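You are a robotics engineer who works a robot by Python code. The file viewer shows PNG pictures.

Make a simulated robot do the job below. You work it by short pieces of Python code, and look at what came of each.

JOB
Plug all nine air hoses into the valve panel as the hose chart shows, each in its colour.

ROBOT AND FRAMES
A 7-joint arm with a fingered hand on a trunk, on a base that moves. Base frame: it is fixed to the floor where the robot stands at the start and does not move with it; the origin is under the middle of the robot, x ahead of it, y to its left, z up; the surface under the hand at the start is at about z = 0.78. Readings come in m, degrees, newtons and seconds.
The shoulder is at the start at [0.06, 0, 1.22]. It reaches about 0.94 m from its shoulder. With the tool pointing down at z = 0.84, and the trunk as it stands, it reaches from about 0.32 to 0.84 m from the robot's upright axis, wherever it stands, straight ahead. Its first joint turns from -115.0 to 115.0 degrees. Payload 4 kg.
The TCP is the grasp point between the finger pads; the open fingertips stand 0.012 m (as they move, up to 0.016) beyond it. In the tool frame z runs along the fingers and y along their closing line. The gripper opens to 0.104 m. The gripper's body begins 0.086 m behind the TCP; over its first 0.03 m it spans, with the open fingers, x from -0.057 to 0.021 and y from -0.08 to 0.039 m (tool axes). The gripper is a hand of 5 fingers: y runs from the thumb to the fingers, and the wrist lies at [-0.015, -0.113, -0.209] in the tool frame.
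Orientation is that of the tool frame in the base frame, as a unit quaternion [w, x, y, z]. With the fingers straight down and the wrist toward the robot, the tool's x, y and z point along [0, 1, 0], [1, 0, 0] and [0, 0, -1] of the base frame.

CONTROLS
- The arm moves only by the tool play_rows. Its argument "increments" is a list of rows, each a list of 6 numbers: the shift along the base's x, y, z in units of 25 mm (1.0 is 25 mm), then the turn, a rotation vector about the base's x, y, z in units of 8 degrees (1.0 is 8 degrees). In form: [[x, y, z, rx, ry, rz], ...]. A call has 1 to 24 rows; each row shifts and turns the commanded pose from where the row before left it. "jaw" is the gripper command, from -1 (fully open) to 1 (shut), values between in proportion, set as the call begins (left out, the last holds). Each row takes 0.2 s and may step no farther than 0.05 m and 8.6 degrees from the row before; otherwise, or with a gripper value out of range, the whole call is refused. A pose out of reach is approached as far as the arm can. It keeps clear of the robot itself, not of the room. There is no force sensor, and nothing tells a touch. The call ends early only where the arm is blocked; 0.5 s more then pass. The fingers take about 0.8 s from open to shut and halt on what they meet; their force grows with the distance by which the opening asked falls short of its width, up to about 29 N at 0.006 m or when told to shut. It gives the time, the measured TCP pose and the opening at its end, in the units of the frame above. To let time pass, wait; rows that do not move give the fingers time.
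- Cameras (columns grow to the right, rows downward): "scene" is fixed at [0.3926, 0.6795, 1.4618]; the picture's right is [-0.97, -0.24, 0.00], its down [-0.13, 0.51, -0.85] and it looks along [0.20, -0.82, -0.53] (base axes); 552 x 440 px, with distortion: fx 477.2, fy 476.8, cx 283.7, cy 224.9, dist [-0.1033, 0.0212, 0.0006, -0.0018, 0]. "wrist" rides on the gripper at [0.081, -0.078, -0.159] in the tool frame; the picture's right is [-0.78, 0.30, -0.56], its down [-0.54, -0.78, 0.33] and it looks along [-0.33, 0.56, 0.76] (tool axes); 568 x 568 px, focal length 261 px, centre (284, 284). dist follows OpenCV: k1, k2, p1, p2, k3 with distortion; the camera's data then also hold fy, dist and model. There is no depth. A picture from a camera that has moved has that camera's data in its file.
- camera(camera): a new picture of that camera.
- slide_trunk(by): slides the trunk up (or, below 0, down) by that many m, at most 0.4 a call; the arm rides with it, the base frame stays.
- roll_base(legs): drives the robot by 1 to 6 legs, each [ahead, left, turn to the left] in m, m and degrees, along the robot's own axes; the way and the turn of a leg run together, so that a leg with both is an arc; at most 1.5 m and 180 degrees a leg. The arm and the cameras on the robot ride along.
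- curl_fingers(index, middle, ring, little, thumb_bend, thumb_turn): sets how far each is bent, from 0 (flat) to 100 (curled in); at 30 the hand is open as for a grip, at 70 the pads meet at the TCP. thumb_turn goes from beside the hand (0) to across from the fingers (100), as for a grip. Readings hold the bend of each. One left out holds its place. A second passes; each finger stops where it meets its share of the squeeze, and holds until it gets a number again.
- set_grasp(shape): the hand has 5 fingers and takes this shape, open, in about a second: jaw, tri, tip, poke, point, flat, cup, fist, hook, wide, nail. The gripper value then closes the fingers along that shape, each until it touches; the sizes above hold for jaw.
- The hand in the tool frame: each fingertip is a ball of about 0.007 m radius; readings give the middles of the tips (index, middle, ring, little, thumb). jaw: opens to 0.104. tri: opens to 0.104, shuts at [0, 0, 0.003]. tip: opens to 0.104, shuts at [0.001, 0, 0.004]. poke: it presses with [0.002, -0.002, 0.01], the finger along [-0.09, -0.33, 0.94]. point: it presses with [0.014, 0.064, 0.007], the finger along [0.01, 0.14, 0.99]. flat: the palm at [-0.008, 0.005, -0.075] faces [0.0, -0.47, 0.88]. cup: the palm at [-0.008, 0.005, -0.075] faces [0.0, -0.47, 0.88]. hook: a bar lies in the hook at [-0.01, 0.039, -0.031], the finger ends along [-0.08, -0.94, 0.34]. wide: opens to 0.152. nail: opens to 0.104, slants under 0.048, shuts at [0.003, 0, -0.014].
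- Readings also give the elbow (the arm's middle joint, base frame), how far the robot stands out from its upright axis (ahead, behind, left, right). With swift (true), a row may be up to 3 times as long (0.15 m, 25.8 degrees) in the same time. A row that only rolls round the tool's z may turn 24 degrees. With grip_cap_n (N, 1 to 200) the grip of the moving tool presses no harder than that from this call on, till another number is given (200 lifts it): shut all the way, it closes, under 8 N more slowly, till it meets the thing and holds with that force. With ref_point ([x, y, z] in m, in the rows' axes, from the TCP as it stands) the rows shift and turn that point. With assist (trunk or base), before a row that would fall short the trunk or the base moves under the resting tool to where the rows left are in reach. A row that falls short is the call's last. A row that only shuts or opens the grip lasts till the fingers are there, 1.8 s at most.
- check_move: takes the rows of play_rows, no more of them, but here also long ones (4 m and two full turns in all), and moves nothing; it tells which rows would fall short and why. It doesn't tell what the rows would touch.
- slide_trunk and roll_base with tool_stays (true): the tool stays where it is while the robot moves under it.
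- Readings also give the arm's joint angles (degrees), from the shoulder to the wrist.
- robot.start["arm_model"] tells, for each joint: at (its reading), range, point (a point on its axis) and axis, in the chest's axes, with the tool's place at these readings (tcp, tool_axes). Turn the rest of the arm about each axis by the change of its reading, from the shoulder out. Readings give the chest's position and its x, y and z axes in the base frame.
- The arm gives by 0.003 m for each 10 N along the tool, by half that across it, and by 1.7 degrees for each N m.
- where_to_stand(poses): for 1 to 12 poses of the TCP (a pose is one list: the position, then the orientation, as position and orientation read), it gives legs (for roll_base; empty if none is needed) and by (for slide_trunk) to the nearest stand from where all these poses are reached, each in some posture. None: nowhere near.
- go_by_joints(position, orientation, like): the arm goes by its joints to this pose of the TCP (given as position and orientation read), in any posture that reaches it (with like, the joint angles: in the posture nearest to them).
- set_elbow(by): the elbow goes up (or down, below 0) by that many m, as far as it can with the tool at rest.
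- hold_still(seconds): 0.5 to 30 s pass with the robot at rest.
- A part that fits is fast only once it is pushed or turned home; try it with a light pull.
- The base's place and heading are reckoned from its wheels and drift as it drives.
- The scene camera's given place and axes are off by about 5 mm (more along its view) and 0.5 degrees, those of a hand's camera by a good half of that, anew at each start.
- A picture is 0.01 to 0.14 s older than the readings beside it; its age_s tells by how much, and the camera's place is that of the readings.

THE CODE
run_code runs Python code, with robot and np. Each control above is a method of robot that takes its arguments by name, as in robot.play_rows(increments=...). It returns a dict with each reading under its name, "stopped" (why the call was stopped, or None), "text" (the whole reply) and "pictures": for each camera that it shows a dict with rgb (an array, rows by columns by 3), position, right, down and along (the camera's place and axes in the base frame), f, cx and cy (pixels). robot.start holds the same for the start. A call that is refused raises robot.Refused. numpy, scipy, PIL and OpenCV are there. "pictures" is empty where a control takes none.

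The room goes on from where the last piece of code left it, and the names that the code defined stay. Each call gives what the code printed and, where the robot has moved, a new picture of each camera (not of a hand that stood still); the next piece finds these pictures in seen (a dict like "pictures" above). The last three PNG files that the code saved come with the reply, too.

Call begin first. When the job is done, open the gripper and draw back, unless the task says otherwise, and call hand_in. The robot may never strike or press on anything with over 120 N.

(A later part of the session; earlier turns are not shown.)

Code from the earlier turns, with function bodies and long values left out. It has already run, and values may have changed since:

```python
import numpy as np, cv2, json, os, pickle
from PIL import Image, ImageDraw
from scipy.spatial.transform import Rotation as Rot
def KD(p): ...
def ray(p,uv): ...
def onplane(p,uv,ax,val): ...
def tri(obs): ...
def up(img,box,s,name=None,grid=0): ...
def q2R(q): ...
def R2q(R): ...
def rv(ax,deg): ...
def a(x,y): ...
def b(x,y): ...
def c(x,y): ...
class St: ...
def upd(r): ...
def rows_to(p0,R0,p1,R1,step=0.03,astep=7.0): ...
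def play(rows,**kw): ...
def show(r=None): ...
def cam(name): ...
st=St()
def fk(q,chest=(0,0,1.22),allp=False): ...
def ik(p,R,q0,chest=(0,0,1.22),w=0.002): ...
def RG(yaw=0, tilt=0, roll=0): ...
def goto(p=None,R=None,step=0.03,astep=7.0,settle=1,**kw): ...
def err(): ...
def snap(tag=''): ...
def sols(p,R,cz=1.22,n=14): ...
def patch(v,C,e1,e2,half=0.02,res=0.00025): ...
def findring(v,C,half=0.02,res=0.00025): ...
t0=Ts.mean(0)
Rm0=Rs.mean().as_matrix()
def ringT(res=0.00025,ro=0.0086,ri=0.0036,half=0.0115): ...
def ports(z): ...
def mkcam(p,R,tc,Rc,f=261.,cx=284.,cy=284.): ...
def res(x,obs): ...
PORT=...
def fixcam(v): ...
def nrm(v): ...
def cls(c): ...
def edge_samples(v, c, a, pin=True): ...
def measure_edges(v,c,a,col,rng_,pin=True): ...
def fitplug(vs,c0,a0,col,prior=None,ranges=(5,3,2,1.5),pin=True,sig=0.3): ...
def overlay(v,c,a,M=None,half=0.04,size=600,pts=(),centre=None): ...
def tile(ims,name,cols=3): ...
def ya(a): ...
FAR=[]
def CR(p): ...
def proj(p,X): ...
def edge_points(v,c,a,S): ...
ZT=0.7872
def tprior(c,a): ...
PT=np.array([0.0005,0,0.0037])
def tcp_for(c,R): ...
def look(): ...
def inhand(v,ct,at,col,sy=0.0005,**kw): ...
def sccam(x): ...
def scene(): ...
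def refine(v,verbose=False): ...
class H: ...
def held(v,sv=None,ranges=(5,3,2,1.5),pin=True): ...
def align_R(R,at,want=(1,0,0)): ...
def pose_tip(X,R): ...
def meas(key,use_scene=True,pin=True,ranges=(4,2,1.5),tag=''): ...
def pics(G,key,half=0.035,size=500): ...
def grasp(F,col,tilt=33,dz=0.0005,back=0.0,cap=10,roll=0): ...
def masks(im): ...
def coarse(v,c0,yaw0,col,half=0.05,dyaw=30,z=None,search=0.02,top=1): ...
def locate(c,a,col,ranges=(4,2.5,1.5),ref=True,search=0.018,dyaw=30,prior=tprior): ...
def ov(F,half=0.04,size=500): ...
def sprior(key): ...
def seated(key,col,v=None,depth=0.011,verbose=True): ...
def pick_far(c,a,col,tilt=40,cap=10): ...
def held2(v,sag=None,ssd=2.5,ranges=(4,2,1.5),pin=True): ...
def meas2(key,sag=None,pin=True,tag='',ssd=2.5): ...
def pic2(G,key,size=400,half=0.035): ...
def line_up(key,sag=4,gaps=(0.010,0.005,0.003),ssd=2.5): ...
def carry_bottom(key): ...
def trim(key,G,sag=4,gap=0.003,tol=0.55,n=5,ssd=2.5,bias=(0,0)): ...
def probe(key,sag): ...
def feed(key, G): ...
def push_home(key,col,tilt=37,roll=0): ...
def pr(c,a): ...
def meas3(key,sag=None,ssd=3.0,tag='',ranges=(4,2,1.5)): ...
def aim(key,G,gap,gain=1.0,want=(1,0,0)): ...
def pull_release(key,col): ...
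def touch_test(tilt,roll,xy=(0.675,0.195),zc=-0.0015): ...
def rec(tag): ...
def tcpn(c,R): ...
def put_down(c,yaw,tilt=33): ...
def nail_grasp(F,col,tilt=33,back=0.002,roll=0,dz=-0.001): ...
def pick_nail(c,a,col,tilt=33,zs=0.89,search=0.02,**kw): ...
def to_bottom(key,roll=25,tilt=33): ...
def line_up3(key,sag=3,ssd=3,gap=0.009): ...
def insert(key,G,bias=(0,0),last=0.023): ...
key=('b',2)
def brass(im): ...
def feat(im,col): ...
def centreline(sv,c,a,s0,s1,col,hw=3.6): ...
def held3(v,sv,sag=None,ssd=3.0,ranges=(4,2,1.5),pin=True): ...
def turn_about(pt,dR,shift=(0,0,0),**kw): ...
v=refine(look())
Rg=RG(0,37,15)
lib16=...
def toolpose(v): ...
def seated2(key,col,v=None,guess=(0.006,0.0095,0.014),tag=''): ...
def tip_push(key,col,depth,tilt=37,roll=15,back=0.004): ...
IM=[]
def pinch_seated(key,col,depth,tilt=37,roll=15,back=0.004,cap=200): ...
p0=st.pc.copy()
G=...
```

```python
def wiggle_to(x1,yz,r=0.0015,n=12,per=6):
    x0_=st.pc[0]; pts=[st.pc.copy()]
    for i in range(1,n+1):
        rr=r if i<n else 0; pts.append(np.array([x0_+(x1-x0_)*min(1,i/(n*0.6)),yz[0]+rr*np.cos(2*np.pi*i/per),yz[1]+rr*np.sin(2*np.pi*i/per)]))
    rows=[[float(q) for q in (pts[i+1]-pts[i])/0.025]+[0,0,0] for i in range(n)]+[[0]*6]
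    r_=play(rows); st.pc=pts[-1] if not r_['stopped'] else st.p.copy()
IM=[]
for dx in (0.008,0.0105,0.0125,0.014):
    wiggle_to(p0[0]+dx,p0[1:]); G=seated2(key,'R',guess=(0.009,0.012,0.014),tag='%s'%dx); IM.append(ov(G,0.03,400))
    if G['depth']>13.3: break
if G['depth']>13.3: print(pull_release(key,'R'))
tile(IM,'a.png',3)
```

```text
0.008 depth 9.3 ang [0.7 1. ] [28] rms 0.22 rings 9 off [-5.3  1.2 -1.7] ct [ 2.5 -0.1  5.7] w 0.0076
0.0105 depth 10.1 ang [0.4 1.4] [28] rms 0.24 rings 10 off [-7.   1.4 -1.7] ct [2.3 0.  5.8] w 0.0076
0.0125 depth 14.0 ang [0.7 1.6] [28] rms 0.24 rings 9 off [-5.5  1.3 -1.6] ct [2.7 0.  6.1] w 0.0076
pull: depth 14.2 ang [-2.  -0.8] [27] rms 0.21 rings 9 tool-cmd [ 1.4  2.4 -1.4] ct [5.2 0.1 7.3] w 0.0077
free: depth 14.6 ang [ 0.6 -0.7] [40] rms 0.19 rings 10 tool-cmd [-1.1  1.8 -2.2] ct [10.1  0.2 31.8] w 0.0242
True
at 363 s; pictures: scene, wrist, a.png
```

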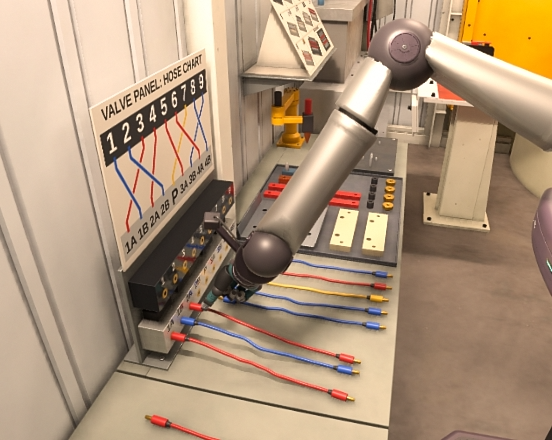

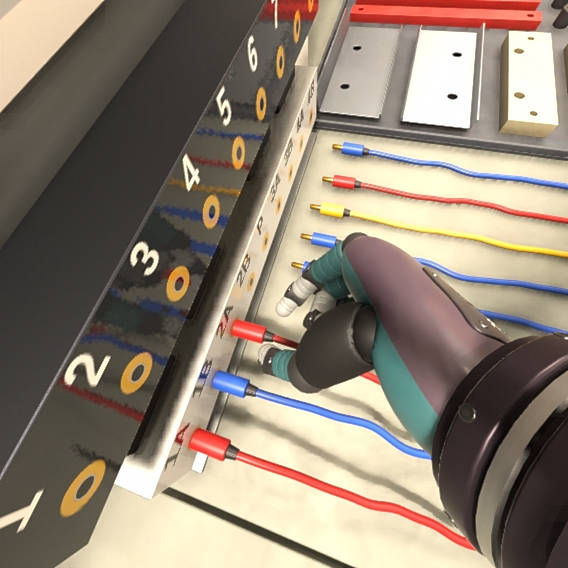

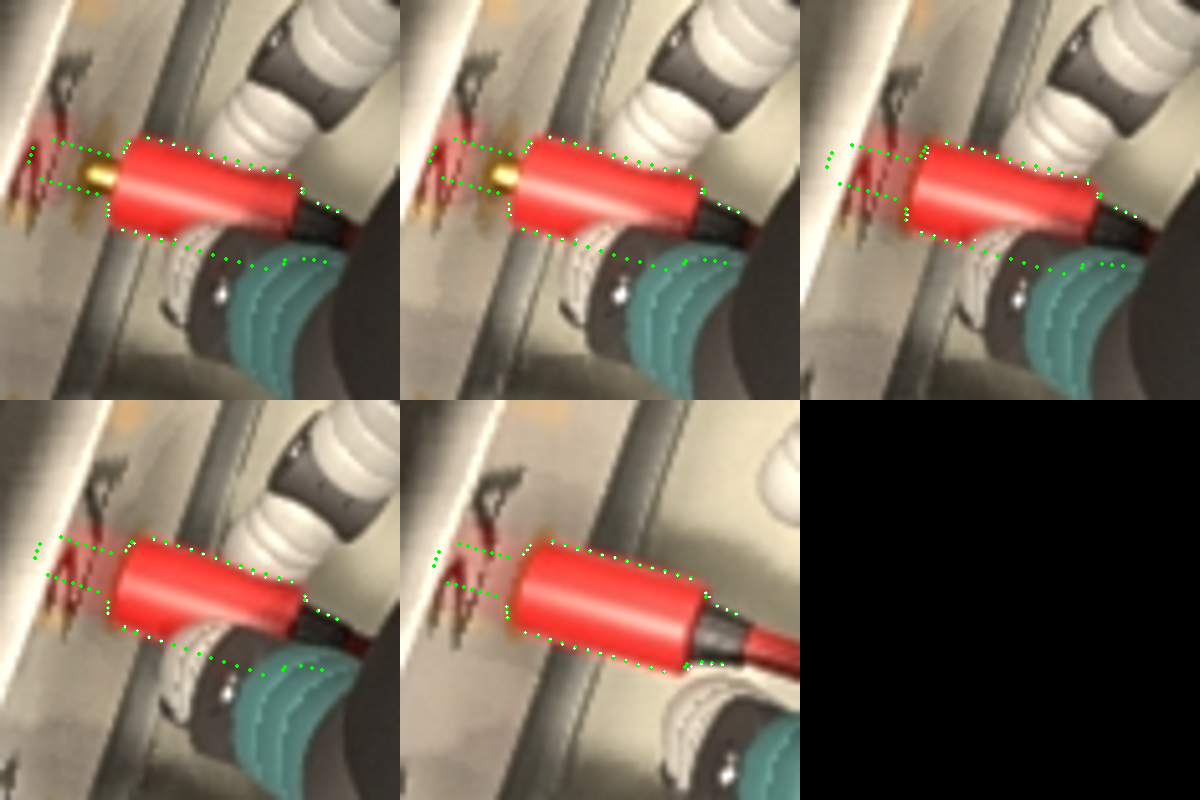

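```python
v=refine(look(),True); OFF=v['tp']-st.pc; print(OFF)
st.pc=st.pc+np.array([-0.0003,0.0012,-0.0012]) # my record of the commanded pose had drifted
def tip_grasp(F,col,tilt=40,dz=-0.003,back=0.0,cap=200,roll=0,lift=0.014):
    c,a=F['c'],nrm(F['a']*[1,1,0]); Rg=RG(ya(a)[0],tilt,roll); cg=c-back*a; cg[2]=ZT+dz
    p=tcp_for(cg,Rg)-F['off']
    goto(p+[0,0,0.018],Rg,step=0.01,settle=0,jaw=0.56)
    goto(p,Rg,step=0.005,settle=2); e=err()[0]
    play([[0]*6],jaw=1,grip_cap_n=6); play([[0]*6]*1); play([[0]*6]*4,grip_cap_n=cap)
    v=look(); hh=(((v['tp']+v['tips'][[0,4]]@v['tR'].T)[:,2]-ZT)*1e3).round(1)
    H.col=col; H.ct=v['tR'].T@(c-v['tp']); H.ct[1]=-0.0008; H.at=Rg.T@a; H.at0=H.at.copy(); H.tms=[]; c0=H.ct.copy()
    goto(st.pc+[0,0,lift-dz],step=0.005,settle=2)
    v=look(); H.tm=(v['tips'][0]+v['tips'][4])/2; G=held2(v,0,3,ranges=(5,3,1.5))
    G['ok']=G['n'][0]>=28 and st.r['grip_width']>0.003
    d=H.tm-G['ct']; upv=Rg.T@[0,0,1]
    print('grasp: touch',e,'tip h',hh,'c0',(c0*1e3).round(1),'w',st.r['grip_width'],'ct',(G['ct']*1000).round(1),'tips above plug %.1f'%(d@upv*1e3),'ang',ya(G['a']),G['n'],round(G['rms'],2),G['ok'])
    if G['ok']: H.ct,H.at=G['ct'],G['at']
    return G
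def hover(c,a,col,tilt=40,zs=0.89,search=0.02,dyaw=30,h=0.03,pt=None):
    pt=PT if pt is None else pt
    a=nrm(a); Rg=RG(ya(a)[0],tilt); p=np.array(c)-0.013*a+[0,0,h]-Rg@pt
    if np.linalg.norm((p-st.pc)[:2])>0.03:
        goto([min(st.pc[0],0.695),st.pc[1],max(st.pc[2],zs)],step=0.015,settle=0)
        goto([p[0],p[1],zs],Rg,jaw=0.54,settle=0)
    goto(p,Rg,step=0.015,settle=3,jaw=0.54)
    F=locate(c,a,col,search=search,dyaw=dyaw); IM.append(ov(F,size=400)); return F
IM=[]
F=hover([0.70,0.26,ZT],[1,-0.1,0],'R',search=0.025)
for tl,dz in ((40,-0.003),(44,-0.004)):
    assert F['ok']
    G=tip_grasp(F,'R',tl,dz); IM.append(ov(G,size=400))
    if G['ok']:
        goto(st.pc+[0,0,0.12],step=0.015,settle=2); H.tms=[]; G=meas3(('b',0),2,5,tag='high'); IM.append(ov(G,size=400))
        if G['ok']: put_down([0.70,0.26],0,tl)
    F=hover([0.70,0.26,ZT],[1,0,0],'R',search=0.025)
tile(IM,'a.png',4)
```

```text
refine 11 [ 0.1   0.13  0.47  0.13 -0.37  0.12] 0.15
[-0.0011  0.0018 -0.0022]
locate 0.93 [0.7039 0.2587 0.7871] [-4.7 -0.2] [50] 0.19 off [ 0.2  1.8 -1.8]
grasp: touch [1.1 1.6 3.1] tip h [2.3 3.9] c0 [-2.1 -0.8  4.8] w 0.0 ct [ 2.4 -3.4 -0.4] tips above plug 0.5 ang [-5.2 -0.2] [0] 9 False
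locate 0.43 [0.7081 0.2338 0.7872] [-22.5  -0.2] [30] 0.39 off [-0.7  0.6  0. ]
Traceback (most recent call last):
  File "code56", line 30, in <module>
    assert F['ok']
           ~^^^^^^
AssertionError
at 378 s; pictures: scene, wrist
```

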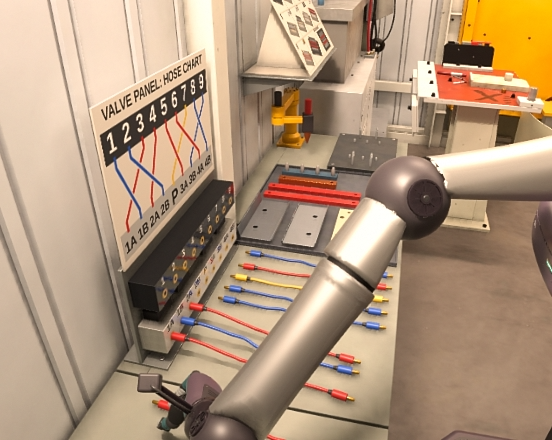

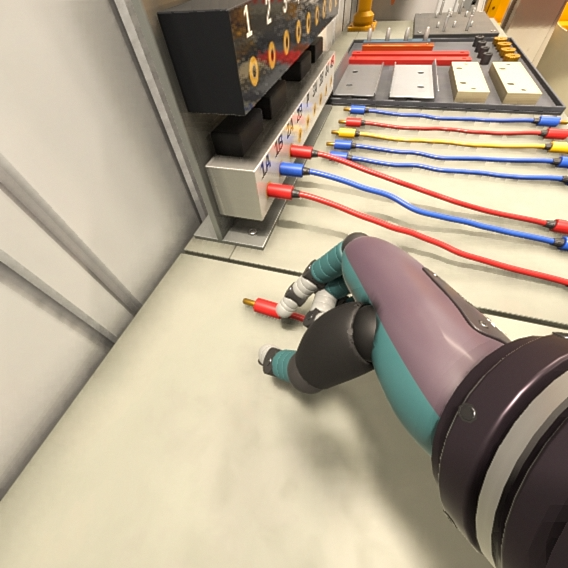

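```python
goto(st.pc+[-0.03,0,0.10],step=0.02,settle=0)
Rv=RG(11,0,30); pv=np.array([0.47,0.36,1.24])
print(robot.check_move(increments=rows_to(st.pc,st.Rc,pv,Rv))['text'][:300])
goto(pv,Rv,settle=2); show()
r=upd(robot.set_grasp(shape='nail')); ims=[]
def rect(sv,tp,R,y=0.0,half=0.07,res=0.0002):
    im=patch(sv,tp+R@np.array([-0.02,y,-0.04]),R@[-1,0,0],R@[0,0,1],half,res)[0].clip(0,255).astype(np.uint8)
    im=Image.fromarray(im); d=ImageDraw.Draw(im); n=half/res
    def px(x,z): return (n+(-0.02-x)/res,n+(z+0.04)/res)
    for x in np.arange(-0.08,0.041,0.01):
        for z in np.arange(-0.10,0.021,0.01):
            X,Y=px(x,z); d.ellipse([X-1,Y-1,X+1,Y+1],fill=(0,255,0))
    for tl in (20,33):
        d.line([px(0.002,-0.0145),px(0.002-0.08*np.cos(np.radians(tl)),-0.0145-0.08*np.sin(np.radians(tl)))],fill=(255,0,255))
    return np.array(im)
play([[0]*6]*4,jaw=0.55); v=look(); ims.append(rect(scene(),v['tp'],v['tR'],0.01)); print(v['tips'])
upd(robot.curl_fingers(middle=100,ring=100,little=100)); v=look(); ims.append(rect(scene(),v['tp'],v['tR'],0.01)); print(v['tips'])
tile(ims,'a.png')
```

```text
every row is in reach
fingertips at the last pose, as now bent (base frame): [[0.472, 0.347, 1.226], [0.465, 0.338, 1.281], [0.449, 0.334, 1.291], [0.439, 0.33, 1.296], [0.466, 0.379, 1.246]]
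{'t': 382.5, 'position': [0.4696, 0.3607, 1.2394], 'orientation': [-0.257, 0.962, 0.095, -0.025], 'grip_width': 0.0254, 'bend': [60.0, 93.0, 95.0, 96.0, 61.0, 100.0], 'joint angles': [-7.6, 45.2, 67.3, 65.8, 134.7, -97.8, -36.6], 'elbow': [0.3058, 0.0348, 1.4651]}
[[ 0.0029  0.0191 -0.0131]
 [-0.0086 -0.004  -0.0466]
 [-0.025  -0.0062 -0.0554]
 [-0.0365 -0.0081 -0.0622]
 [ 0.002  -0.019  -0.0147]]
[[ 0.0029  0.0191 -0.0131]
 [-0.0093 -0.0065 -0.0582]
 [-0.0251 -0.0101 -0.0618]
 [-0.0355 -0.0087 -0.0667]
 [ 0.002  -0.019  -0.0147]]
at 387 s; pictures: scene, wrist, a.png
```

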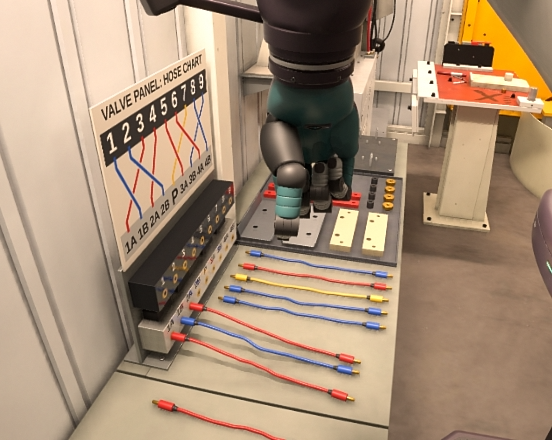

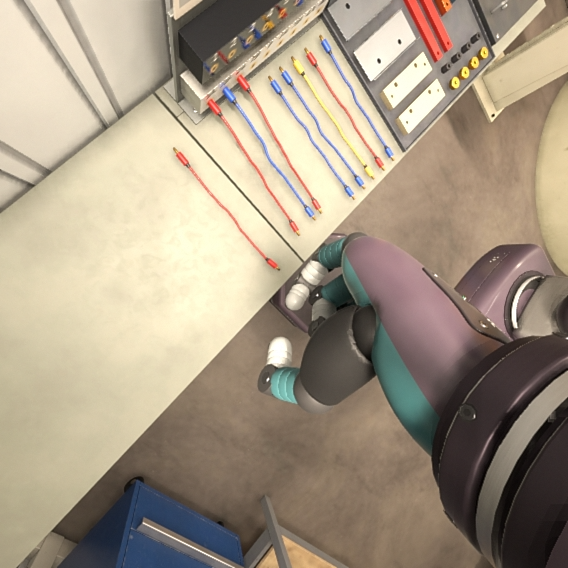

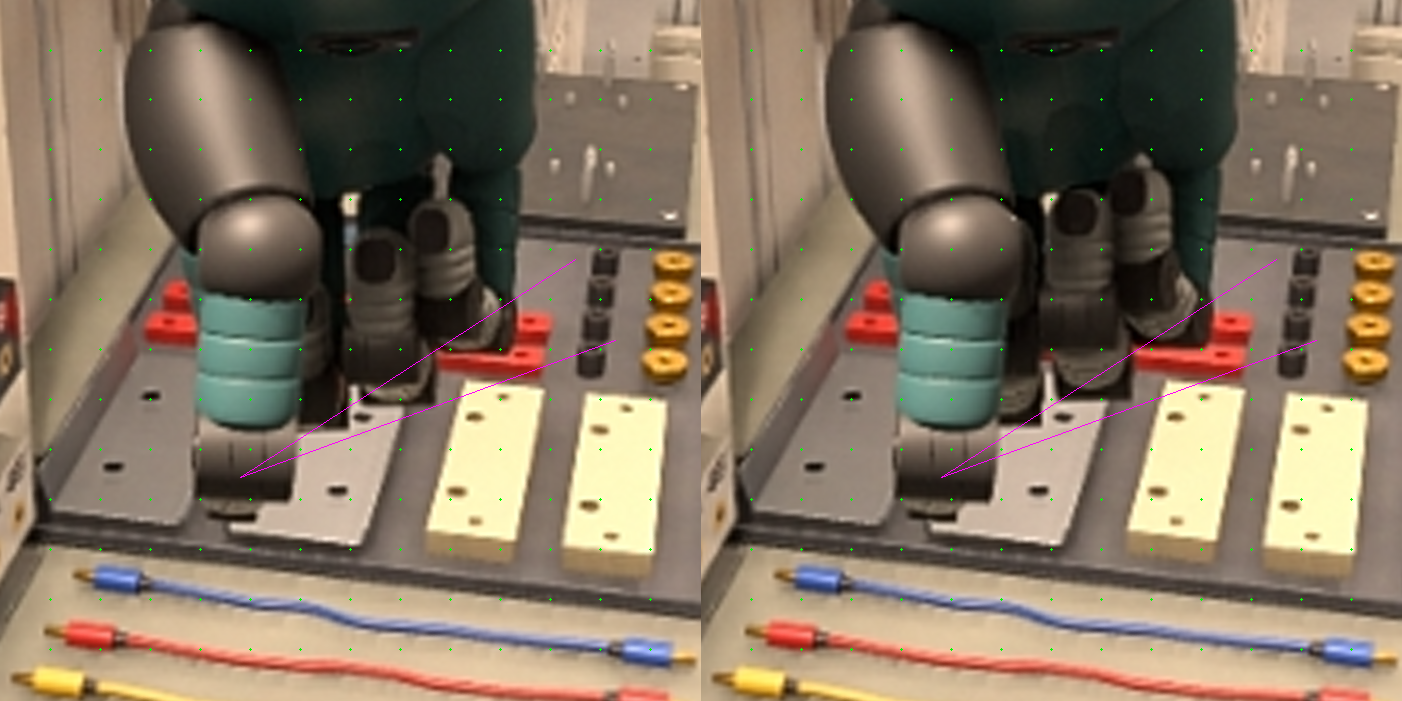

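```python
lib17=r'''
def pick_tip(c,a,col,tilt=40,cap=10,**kw):
    F=hover(c,a,col,tilt,**kw)
    if not F['ok']: return None
    G=tip_grasp(F,col,tilt,dz=-0.001,cap=cap); IM.append(ov(G,size=400))
    return G if G['ok'] else None
def to_bottom(key,roll=12,tilt=40,sag=3):
    at=rv([0,1,0],0)@H.at
    Ri=rv([0,1,0],sag)@align_R(RG(0,tilt,roll),at); p1=PORT[key]+[-0.024-0.027,0,0]-Ri@H.ct
    goto([min(st.pc[0],p1[0]),st.pc[1],max(p1[2],st.pc[2])],step=0.012,settle=0)
    goto(p1,Ri,step=0.01,astep=5,settle=0); goto(p1+[0.007,0,0],step=0.004,settle=3)
def line_up4(key,sag=4,ssd=4,gaps=(0.013,0.0105,0.008),turn=0.7):
    H.tms=[]; G=meas3(key,sag,ssd,tag='A',ranges=(6,4,2,1.5))
    for i,gap in enumerate(gaps):
        if not G['ok']: break
        ang=np.degrees(np.arccos(G['a'][0])); aim(key,G,gap,turn if (ang>2.0 and i<len(gaps)-1) else 0); G=meas3(key,sag,ssd,tag='B%d'%i)
    IM.extend(pics(G,key,size=400))
    return G if G['ok'] else None
def probe(key,sag,tag=''):
    v=refine(look()); G=held2(v,sag,1.5,ranges=(4,2.5,1.5),pin=False); d=(G['tip']-PORT[key])*1000
    print('  feed',tag,d.round(1),'ang',ya(G['a']),G['n'],'rings',v['nring'],'ct',(G['ct']*1000).round(1),'off',((v['tp']-st.pc)*1000).round(1),'w',st.r['grip_width'])
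    G['d']=d; G['good']=G['n'][0]>=18 and st.r['grip_width']>0.0025
    if G['good']: H.ct,H.at=G['ct'],G['at']
    return G
def scpic(key,size=400): return overlay(scene(),PORT[key],None,half=0.02,size=size,pts=[PORT[key]])
def try_enter(key,G,dz=0.0,dy=0.0,over=0.003):
    x0=st.pc[0]-G['d'][0]*1e-3; y_=st.pc[1]-G['d'][1]*0.8e-3+dy; z_=st.pc[2]-G['d'][2]*0.9e-3+dz; H.ins=[x0,y_,z_]
    goto([x0-0.003,y_,z_],step=0.002,settle=1)
    goto([x0+over,y_,z_],step=0.0012,settle=2); P=probe(key,G['sag'],'enter'); IM.extend([pic2(P,key),scpic(key)])
    return P
def feed_on(key,P,goal=7.5,lag=0.003,r=0.0007,n=5):
    x0,y_,z_=H.ins; last=P['d'][0]
    for i in range(n):
        if last>=goal or not P['good']: break
        wiggle_to(st.pc[0]+max(0.0008,lag-(st.pc[0]-x0-last*1e-3)),(y_,z_),r=r,n=7); P=probe(key,P['sag'],'on')
        if P['d'][0]<last+0.4 and i>0: break
        last=P['d'][0]
    IM.append(pic2(P,key)); return P
def push_wiggle(key,col,depth,tilt=37,roll=15,back=0.005):
    G=pinch_seated(key,col,depth,tilt,roll,back); p0=st.pc.copy(); d0=G['depth']
    if st.r['grip_width']<0.003: IM.append(ov(G,0.03,400)); print('LOST'); play([[0]*6]*3,jaw=0.56); return False
    x0=p0[0]-d0*1e-3
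    for xx in [x for x in (0.012,0.016,0.019,0.0215,0.0235) if x>d0*1e-3+0.003]:
        wiggle_to(x0+xx,p0[1:],r=0.0013); G=seated2(key,col,guess=(0.007,0.0095,0.012,0.014),tag='push %.1f'%(xx*1e3))
        if G['depth']>13.3 or st.r['grip_width']<0.003: break
    IM.append(ov(G,0.03,400))
    if G['depth']<=13.3:
        goto([G['v']['tp'][0]-0.001,p0[1],p0[2]],step=0.003); play([[0]*6]*3,jaw=0.56); print('NOT HOME'); return False
    return pull_release(key,col)
'''
open('lib17.py','w').write(lib17); exec(lib17)
r=upd(robot.set_grasp(shape='tip'))
goto([0.62,0.05,0.98],RG(0,40),jaw=0.54,settle=0); show()
IM=[]; key=('b',3)
G=pick_tip(FAR[4]['c'],FAR[4]['a'],'B')
if G:
    to_bottom(key); G=line_up4(key)
    if G and abs(G['d'][1])<2 and abs(G['d'][2])<2: P_=try_enter(key,G)
tile(IM,'a.png',4)
```

```text
{'t': 391.3, 'position': [0.6183, 0.0487, 0.979], 'orientation': [-0.001, 0.94, 0.002, 0.341], 'grip_width': 0.0243, 'bend': [60.0, 93.0, 95.0, 96.0, 60.0, 100.0], 'joint angles': [1.8, 56.2, 30.4, 99.9, 79.4, -67.9, 15.7], 'elbow': [0.3511, -0.0103, 1.413]}
locate 0.88 [ 0.6929 -0.0568  0.7872] [-2.1 -0.3] [49] 0.18 off [-0.6 -0.1 -0. ]
grasp: touch [-0.4 -0.5  2.8] tip h [2.5 3.8] c0 [-2.5 -0.8  4.4] w 0.007 ct [-2.8 -1.   4.3] tips above plug 3.2 ang [-0.8 -1.5] [40] 0.13 True
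A tip-port [-17.2  -1.    1.9] ang [-2.   2.5] | wrist only [-17.6  -0.7   3.3] [-2.1  2.1] sag 5.1 [40, [(20, -0.7, 0.19, 0.07), (-27, 0.8, 0.09, -0.1)]] rms 0.14 rings 12 ct [-2.4 -1.3  4.6] w 0.0081
B0 tip-port [-13.3   0.9  -1.1] ang [-0.1 -2.5] | wrist only [-13.3   0.9  -0.9] [ 0.  -2.3] sag 1.7 [40, [(20, -0.2, 0.17, 0.0)]] rms 0.20 rings 11 ct [-2.6 -1.8  3.7] w 0.0065
B1 tip-port [-9.6 -0.4  1.4] ang [0.4 3.3] | wrist only [-9.9 -0.4  1. ] [-0.1  0.5] sag 5.6 [40, [(20, -0.1, 0.17, -0.01), (-27, 0.9, 0.11, -0.12)]] rms 0.20 rings 11 ct [-2.8 -1.3  4.6] w 0.0066
B2 tip-port [-8.8  0.1 -0.7] ang [0.3 2.8] | wrist only [-8.9  0.  -1.1] [-0.1  1. ] sag 5.2 [40, [(20, -0.1, 0.17, -0.02), (-27, 0.6, 0.08, -0.09)]] rms 0.20 rings 10 ct [-2.8 -1.3  4.6] w 0.0066
  feed enter [2.2 0.6 1. ] ang [0.1 4. ] [22] rings 9 ct [-2.7 -1.5  3.6] off [-0.7  0.5 -0.1] w 0.0071
at 412 s; pictures: scene, wrist, a.png
```

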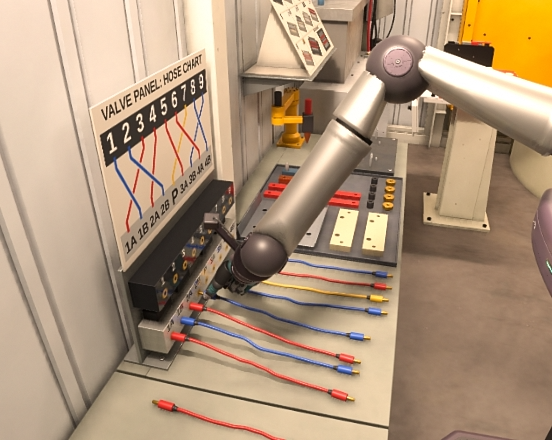

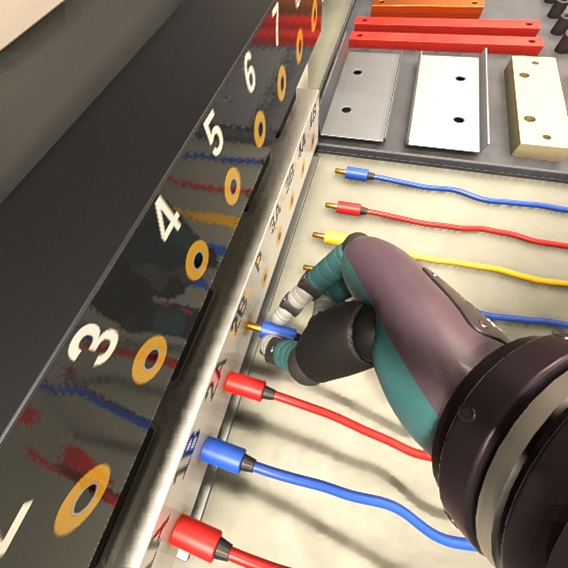

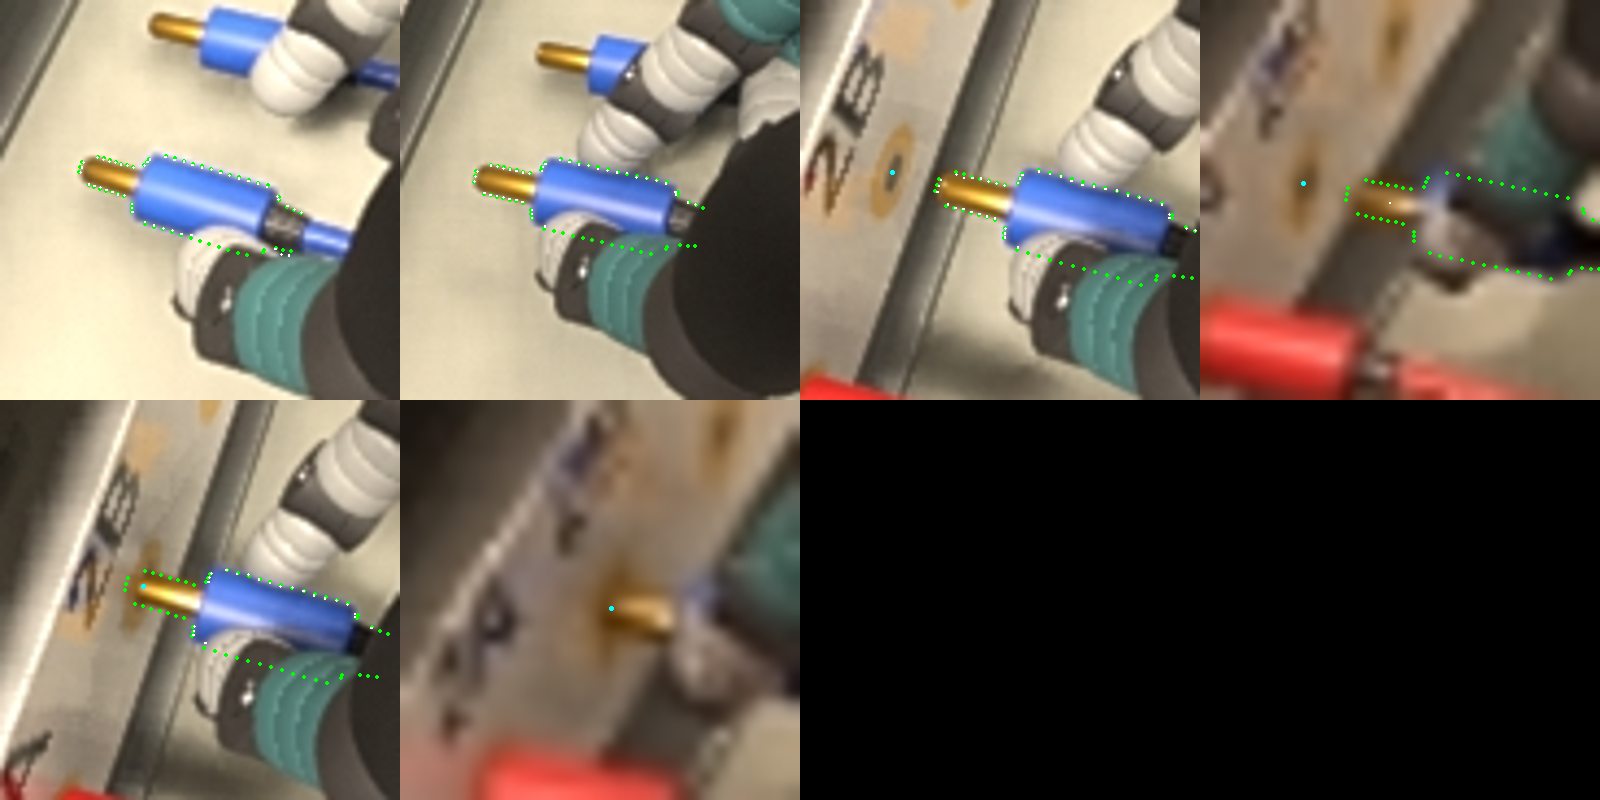

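```python
IM=[]; H.ins[2]+=0.0007
P_=feed_on(key,P_)
if P_['good'] and P_['d'][0]>5:
    play([[0]*6]*3,jaw=0.56); G=seated2(key,'B'); IM.append(ov(G,0.03,400))
    if G['depth']>4.5 and G['n'][0]>=24: print(push_wiggle(key,'B',G['depth']))
tile(IM,'a.png',4)
```

```text
feed on [3.4 1.3 3. ] ang [2.3 4.4] [21] rings 8 ct [-2.6 -1.6  2.5] off [-1.2  0.3  0.1] w 0.0086
  feed on [3.8 1.2 2.8] ang [2.7 5. ] [21] rings 6 ct [-2.9 -1.5  2.3] off [-1.5  0.1 -0.3] w 0.0084
  feed on [4.1 1.3 3.1] ang [2.9 5. ] [21] rings 8 ct [-3.  -1.4  2.1] off [-1.9  0.2 -0.1] w 0.0084
at 418 s; pictures: scene, wrist, a.png
```

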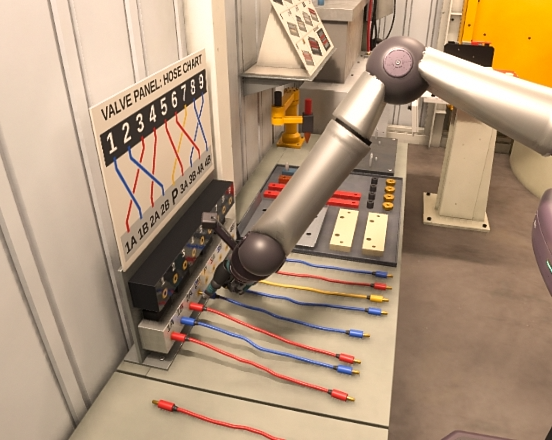

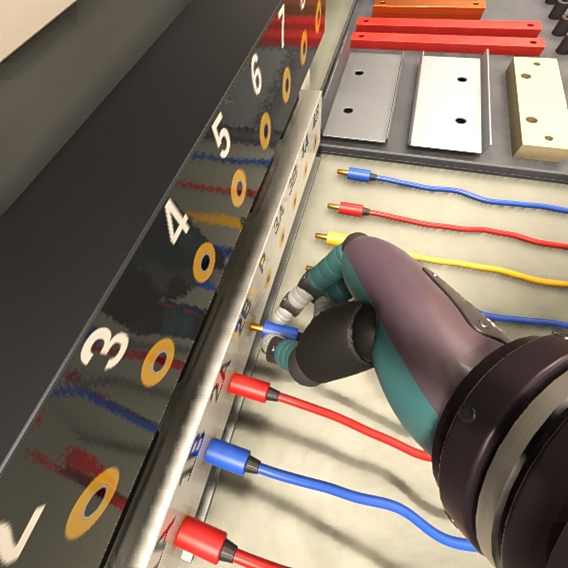

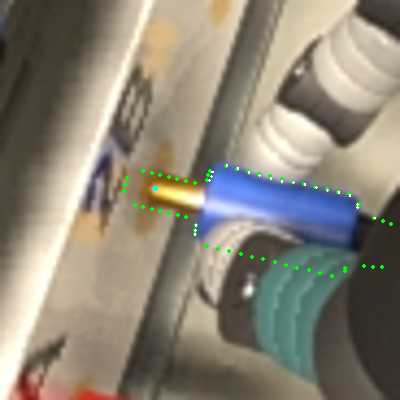

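```python
IM=[]
goto(st.pc+[-0.0015,0,0],step=0.002,settle=0); play([[0]*6]*4,jaw=0.56)
def lodged(key,col,depth=0.003):
    v=refine(look()); P=PORT[key]
    def pr(c,a):
        m=c+a*(P[0]-c[0])/a[0]-P; return [m[1]/0.0004,m[2]/0.0004]
    best=None
    for pit in (2,10,20):
        a0=rv([0,1,0],-pit)@np.array([1.,0,0]); G=fitplug([v],P+(depth*(1-pit/25)-0.027)*a0,a0,col,prior=pr,ranges=(5,3,1.5),pin=False)
        if best is None or G['n'][0]-40*G['rms']>best['n'][0]-40*best['rms']: best=G
    G=best; G['v']=v; G['depth']=(G['tip'][0]-P[0])*1000
    print('lodged depth %.1f'%G['depth'],ya(G['a']),G['n'],round(G['rms'],2),G['sd'].round(1)); return G
G=lodged(key,'B',0.004); IM+=[ov(G,0.03,400),overlay(scene(),G['c'],G['a'],half=0.035,size=400)]
tile(IM,'a.png',4)
```

```text
lodged depth 4.4 [ 4.7 17. ] [38] 0.16 [0.2 0.3 1.4 0.7 3.3 0.1]
at 420 s; pictures: scene, wrist, a.png
```

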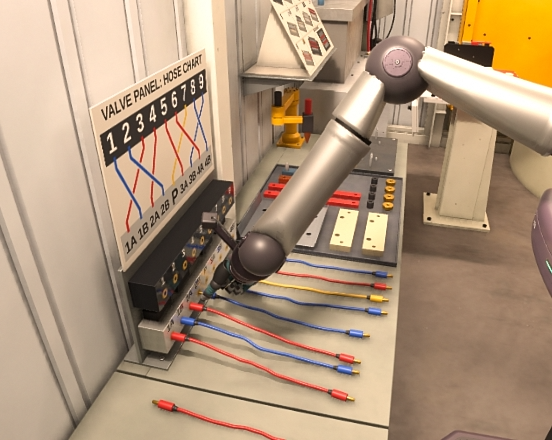

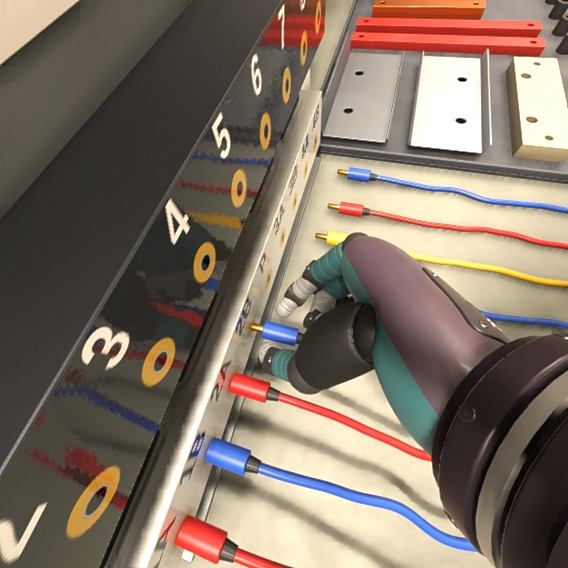

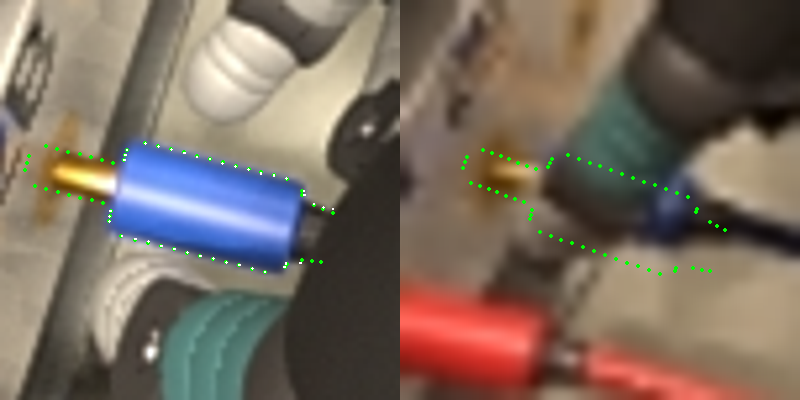

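```python
lib18=r'''
def lodged(key,col,depth=0.004,vs=None,use_scene=True):
    vs=vs or [refine(look())]; P=PORT[key]; sv=scene(); CL=[]; pp=[None]
    def pr(c,a):
        m=c+a*(P[0]-c[0])/a[0]-P; out=[m[1]/0.0004,m[2]/0.0004]
        if pp[0] is not None: out.append((np.degrees(np.arcsin(a[2]))-pp[0][0])/pp[0][1])
        for q in CL: out.append(((proj(sv,c+a*q['s'])-q['uv'])@q['n'])/0.3)
        return out
    for it in range(2):
        pit=min(24,26/max(depth*1e3,1)); pp[0]=(pit,0.4*pit+0.8)
        if it==0: a0=rv([0,1,0],-pit)@np.array([1.,0,0]); c0=P+(depth-0.027)*a0
        G=fitplug(vs,c0,a0,col,prior=pr,ranges=(5,3,1.5),pin=False,sig=0.45); c0,a0=G['c'],G['a']; depth=G['tip'][0]-P[0]
    m=centreline(sv,c0,a0,-0.024,-0.030,col) if use_scene else None
    if m:
        CL.append(m); G=fitplug(vs,c0,a0,col,prior=pr,ranges=(2,1.5),pin=False,sig=0.45)
    G['v']=vs[-1]; G['sv']=sv; G['depth']=(G['tip'][0]-P[0])*1000
    print('lodged depth %.1f'%G['depth'],ya(G['a']),G['n'],round(G['rms'],2),G['sd'].round(1),m and (round(m['off'],1),round(float(m['pk']),2))); return G
def pinch_at(c,a,tilt=37,roll=15,back=0.004):
    Rt=align_R(np.eye(3),np.array([1.,0,0]),a); Rg=Rt@RG(0,tilt,roll); pt=PT+[0,-0.0003,-0.0004]
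    tgt=c-back*a-Rg@pt; off=refine(look())['tp']-st.pc
    goto(tgt-off,Rg,step=0.004,astep=3,settle=2,jaw=0.56)
    for i in range(3):
        v=refine(look()); e=v['tp']-tgt
        if abs(e[1])<0.0007 and abs(e[2])<0.0008: break
        goto(st.pc-e*[0,1,1],step=0.002,settle=2)
    print('  pinch err',(e*1000).round(1))
    play([[0]*6],jaw=1,grip_cap_n=6); play([[0]*6]*4,grip_cap_n=200)
    return Rt
def finish(key,col,G,tilt=37,roll=15,back=0.004):
    Rt=pinch_at(G['c'],G['a'],tilt,roll,back); d0=G['depth']
    if st.r['grip_width']<0.003: print('LOST'); play([[0]*6]*3,jaw=0.56); return False
    mouth=st.Rc.T@(PORT[key]-refine(look())['tp'])
    turn_about(mouth,Rt.T,(0.0008,0,0),step=0.001,astep=1.5,settle=2)
    G=seated2(key,col,guess=(d0*1e-3,),tag='levelled'); IM.append(ov(G,0.03,400))
    return push_only(key,col,G['depth'])
def push_only(key,col,d0,r=0.0013):
    p0=st.pc.copy(); x0=p0[0]-d0*1e-3; d=d0; lag=0.0045
    for i in range(8):
        xx=min(max(d,0)*1e-3+lag,0.0235); wiggle_to(x0+xx,p0[1:],r=r)
        G=seated2(key,col,guess=[g for g in (0.002,0.005,0.008,0.011,0.014) if d*1e-3-0.003<g],tag='push %.1f'%(xx*1e3))
        if G['depth']>13.3 or st.r['grip_width']<0.003 or G['depth']<1.0: break
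        if G['depth']<d+1.5 or G['depth']>8: lag+=0.002
        if lag>0.0135: break
        d=G['depth']
    IM.append(ov(G,0.03,400))
    if G['depth']<=13.3:
        goto([G['v']['tp'][0]-0.001,p0[1],p0[2]],step=0.003); print('NOT HOME'); return False
    return pull_release(key,col)
def turn_about(pt,dR,shift=(0,0,0),**kw):
    X=st.pc+st.Rc@pt; Rn=dR@st.Rc; return goto(X+np.array(shift)-Rn@pt,Rn,**kw)
'''
open('lib18.py','w').write(lib18); exec(lib18)
IM=[]
G=lodged(key,'B',0.004); IM+=[ov(G,0.03,400),overlay(G['sv'],G['c'],G['a'],half=0.035,size=400)]
print(finish(key,'B',G))
tile(IM,'a.png',4)
```

```text
lodged depth 4.4 [2.1 5.6] [36] 0.14 [0.2 0.1 0.5 0.5 1.2 0.1] (-0.1, 0.07)
  pinch err [-0.2 -0.5 -0.2]
levelled depth 4.4 ang [ 3.9 -0.4] [31] rms 0.14 rings 9 off [-0.8 -1.3  0.3] ct [ 3.6 -0.2  5.5] w 0.0066
push 8.9 depth 7.9 ang [3.2 0. ] [31] rms 0.21 rings 9 off [-2.2 -0.9 -0.5] ct [ 4.3 -0.4  5.2] w 0.0066
push 12.4 depth 9.4 ang [2.9 0.1] [31] rms 0.14 rings 5 off [-3.7 -0.5 -0.3] ct [ 3.7 -0.3  5. ] w 0.0066
push 15.9 depth 13.7 ang [1.6 0.5] [30] rms 0.19 rings 8 off [-3.   0.1 -0.4] ct [ 3.9 -0.2  5.1] w 0.007
pull: depth 13.9 ang [0.7 0.6] [31] rms 0.22 rings 8 tool-cmd [ 2.7  0.4 -0. ] ct [ 4.9 -0.   6.5] w 0.0071
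free: depth 14.1 ang [ 0.7 -0.2] [40] rms 0.17 rings 11 tool-cmd [-0.3 -0.7  0.4] ct [ 9.3 -1.2 32.3] w 0.0254
True
at 439 s; pictures: scene, wrist, a.png
```

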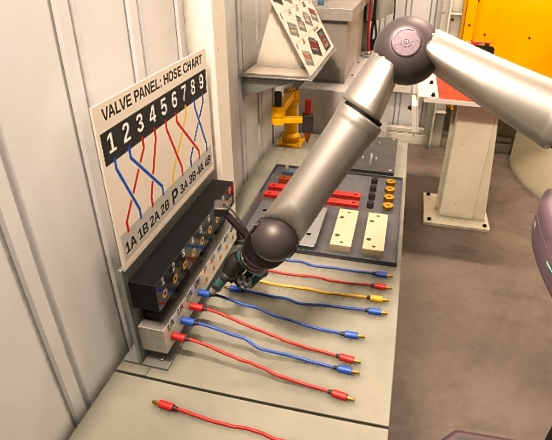

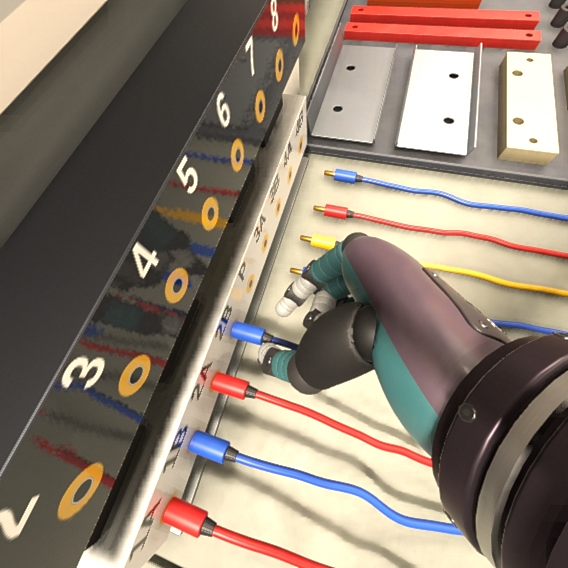

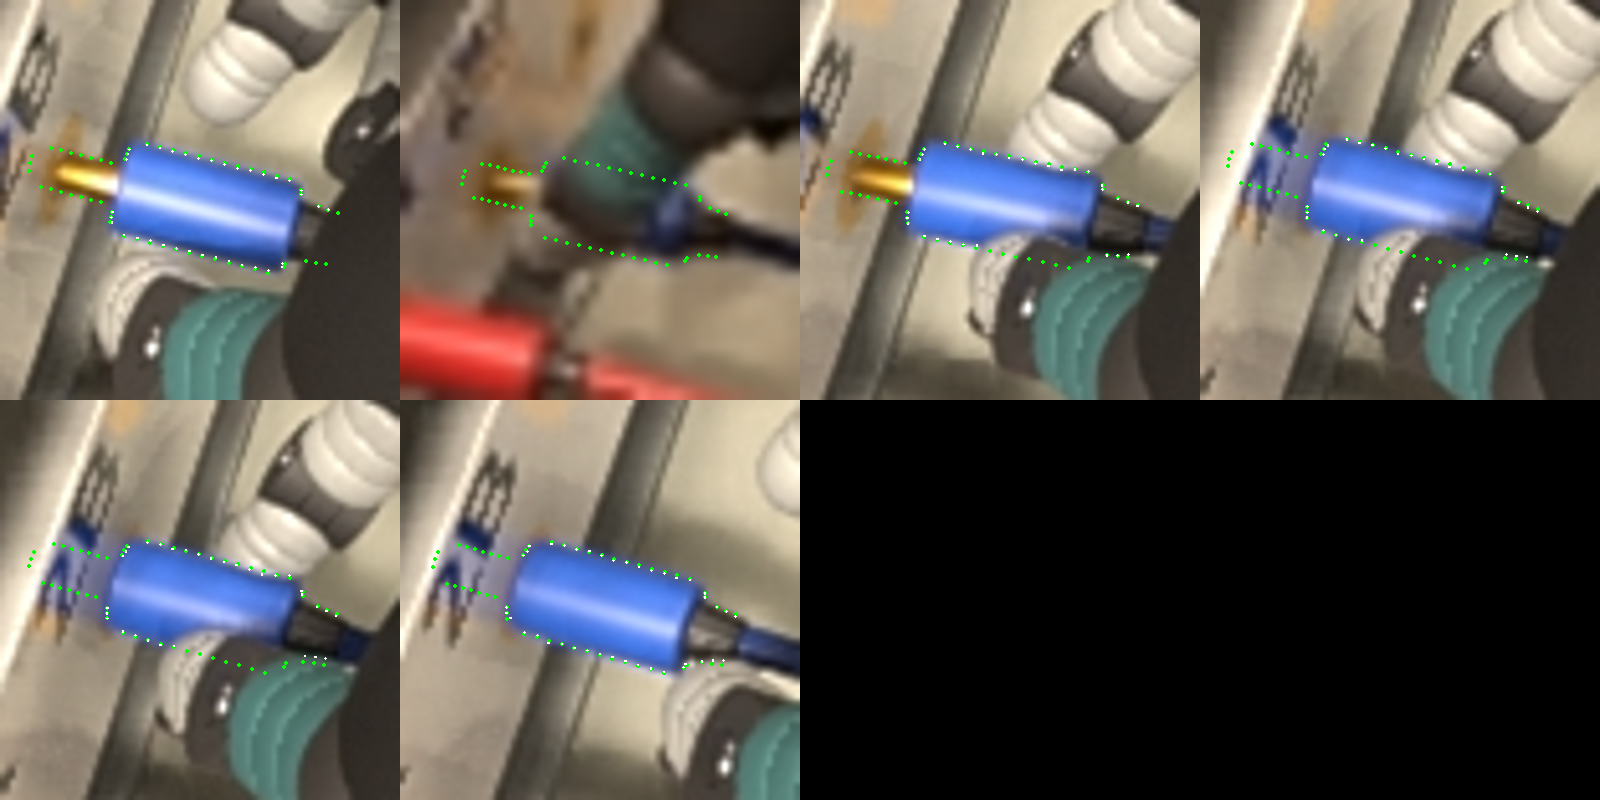

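```python
lib19=r'''
def enter_search(key,G,tries=((0,0),(0,0.0014),(0,-0.0014),(0,0.0028)),sag=4,ssd=4):
    for i,(dy,dz) in enumerate(tries):
        if G is None or abs(G['d'][1])>2.5 or abs(G['d'][2])>2.5: return None
        vd=G['tip']-G['v']['position']; dy=dy+dz*vd[1]/vd[2]
        P=try_enter(key,G,dz=dz,dy=dy)
        if not P['good']: return None
        if P['d'][0]>1.3: return P
        print('  on the face'); goto(st.pc+[-0.022,0,0],step=0.004,settle=0); goto(st.pc+[0.004,0,0],step=0.003,settle=3)
        if i<len(tries)-1: G=line_up4(key,P['sag'],ssd,gaps=(0.0115,0.009))
    return None
def seat(key,col,P,roll=15):
    H.ins[2]+=0.0005
    P=feed_on(key,P,goal=6.5)
    if st.r['grip_width']>0.0025: goto(st.pc+[-0.001,0,0],step=0.002,settle=0)
    play([[0]*6]*4,jaw=0.56)
    G=lodged(key,col,max(0.002,P['d'][0]*1e-3)); IM.extend([ov(G,0.03,400),overlay(G['sv'],G['c'],G['a'],half=0.035,size=400)])
    if G['n'][0]<26 or G['depth']<2.0 or G['rms']>0.33: print('CHECK'); return False
    return finish(key,col,G,roll=roll)
'''
open('lib19.py','w').write(lib19); exec(lib19)
IM=[]; key=('b',4)
G=pick_tip(FAR[6]['c'],FAR[6]['a'],'Y')
if G:
    to_bottom(key); G=line_up4(key)
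tile(IM,'a.png',4)
```

```text
locate 0.82 [ 0.6927 -0.1367  0.7871] [-0.1 -0.2] [45] 0.17 off [0.  0.2 0.1]
grasp: touch [-0.3  0.6  2.5] tip h [1.7 2.2] c0 [-1.4 -0.8  4.3] w 0.0042 ct [-2.5 -0.5  4.8] tips above plug 3.0 ang [ 0.9 -0.8] [41] 0.2 True
A tip-port [-16.2   0.4   1.3] ang [-2.1  0.4] | wrist only [-16.6   0.7   2.8] [-1.9  1. ] sag 3.8 [40, [(20, -0.6, 0.19, 0.07), (-27, 0.5, 0.11, -0.03)]] rms 0.23 rings 12 ct [-1.8 -1.7  4.4] w 0.0037
B0 tip-port [-13.   -0.9   0.1] ang [-0.2  1.1] | wrist only [-13.2  -1.   -0.2] [-0.8 -1.6] sag 4.5 [40, [(20, -0.1, 0.22, -0.01), (-27, 1.0, 0.14, -0.13)]] rms 0.25 rings 12 ct [-1.8 -1.6  4.1] w 0.0052
B1 tip-port [-11.3   0.6   0.8] ang [-0.4  3. ] | wrist only [-11.5   0.6   0.3] [-1.   0.2] sag 6.4 [40, [(20, -0.1, 0.21, -0.02), (-27, 0.9, 0.13, -0.13)]] rms 0.25 rings 12 ct [-1.9 -1.5  4.5] w 0.0052
B2 tip-port [-7.5 -0.8  0.2] ang [-0.5  4.6] | wrist only [-7.7 -0.4  1.8] [-0.3  5.7] sag 8.0 [41, [(20, -0.6, 0.2, 0.06), (-27, 0.4, 0.12, -0.03)]] rms 0.28 rings 11 ct [-2.  -1.3  5.2] w 0.0054
at 457 s; pictures: scene, wrist, a.png
```

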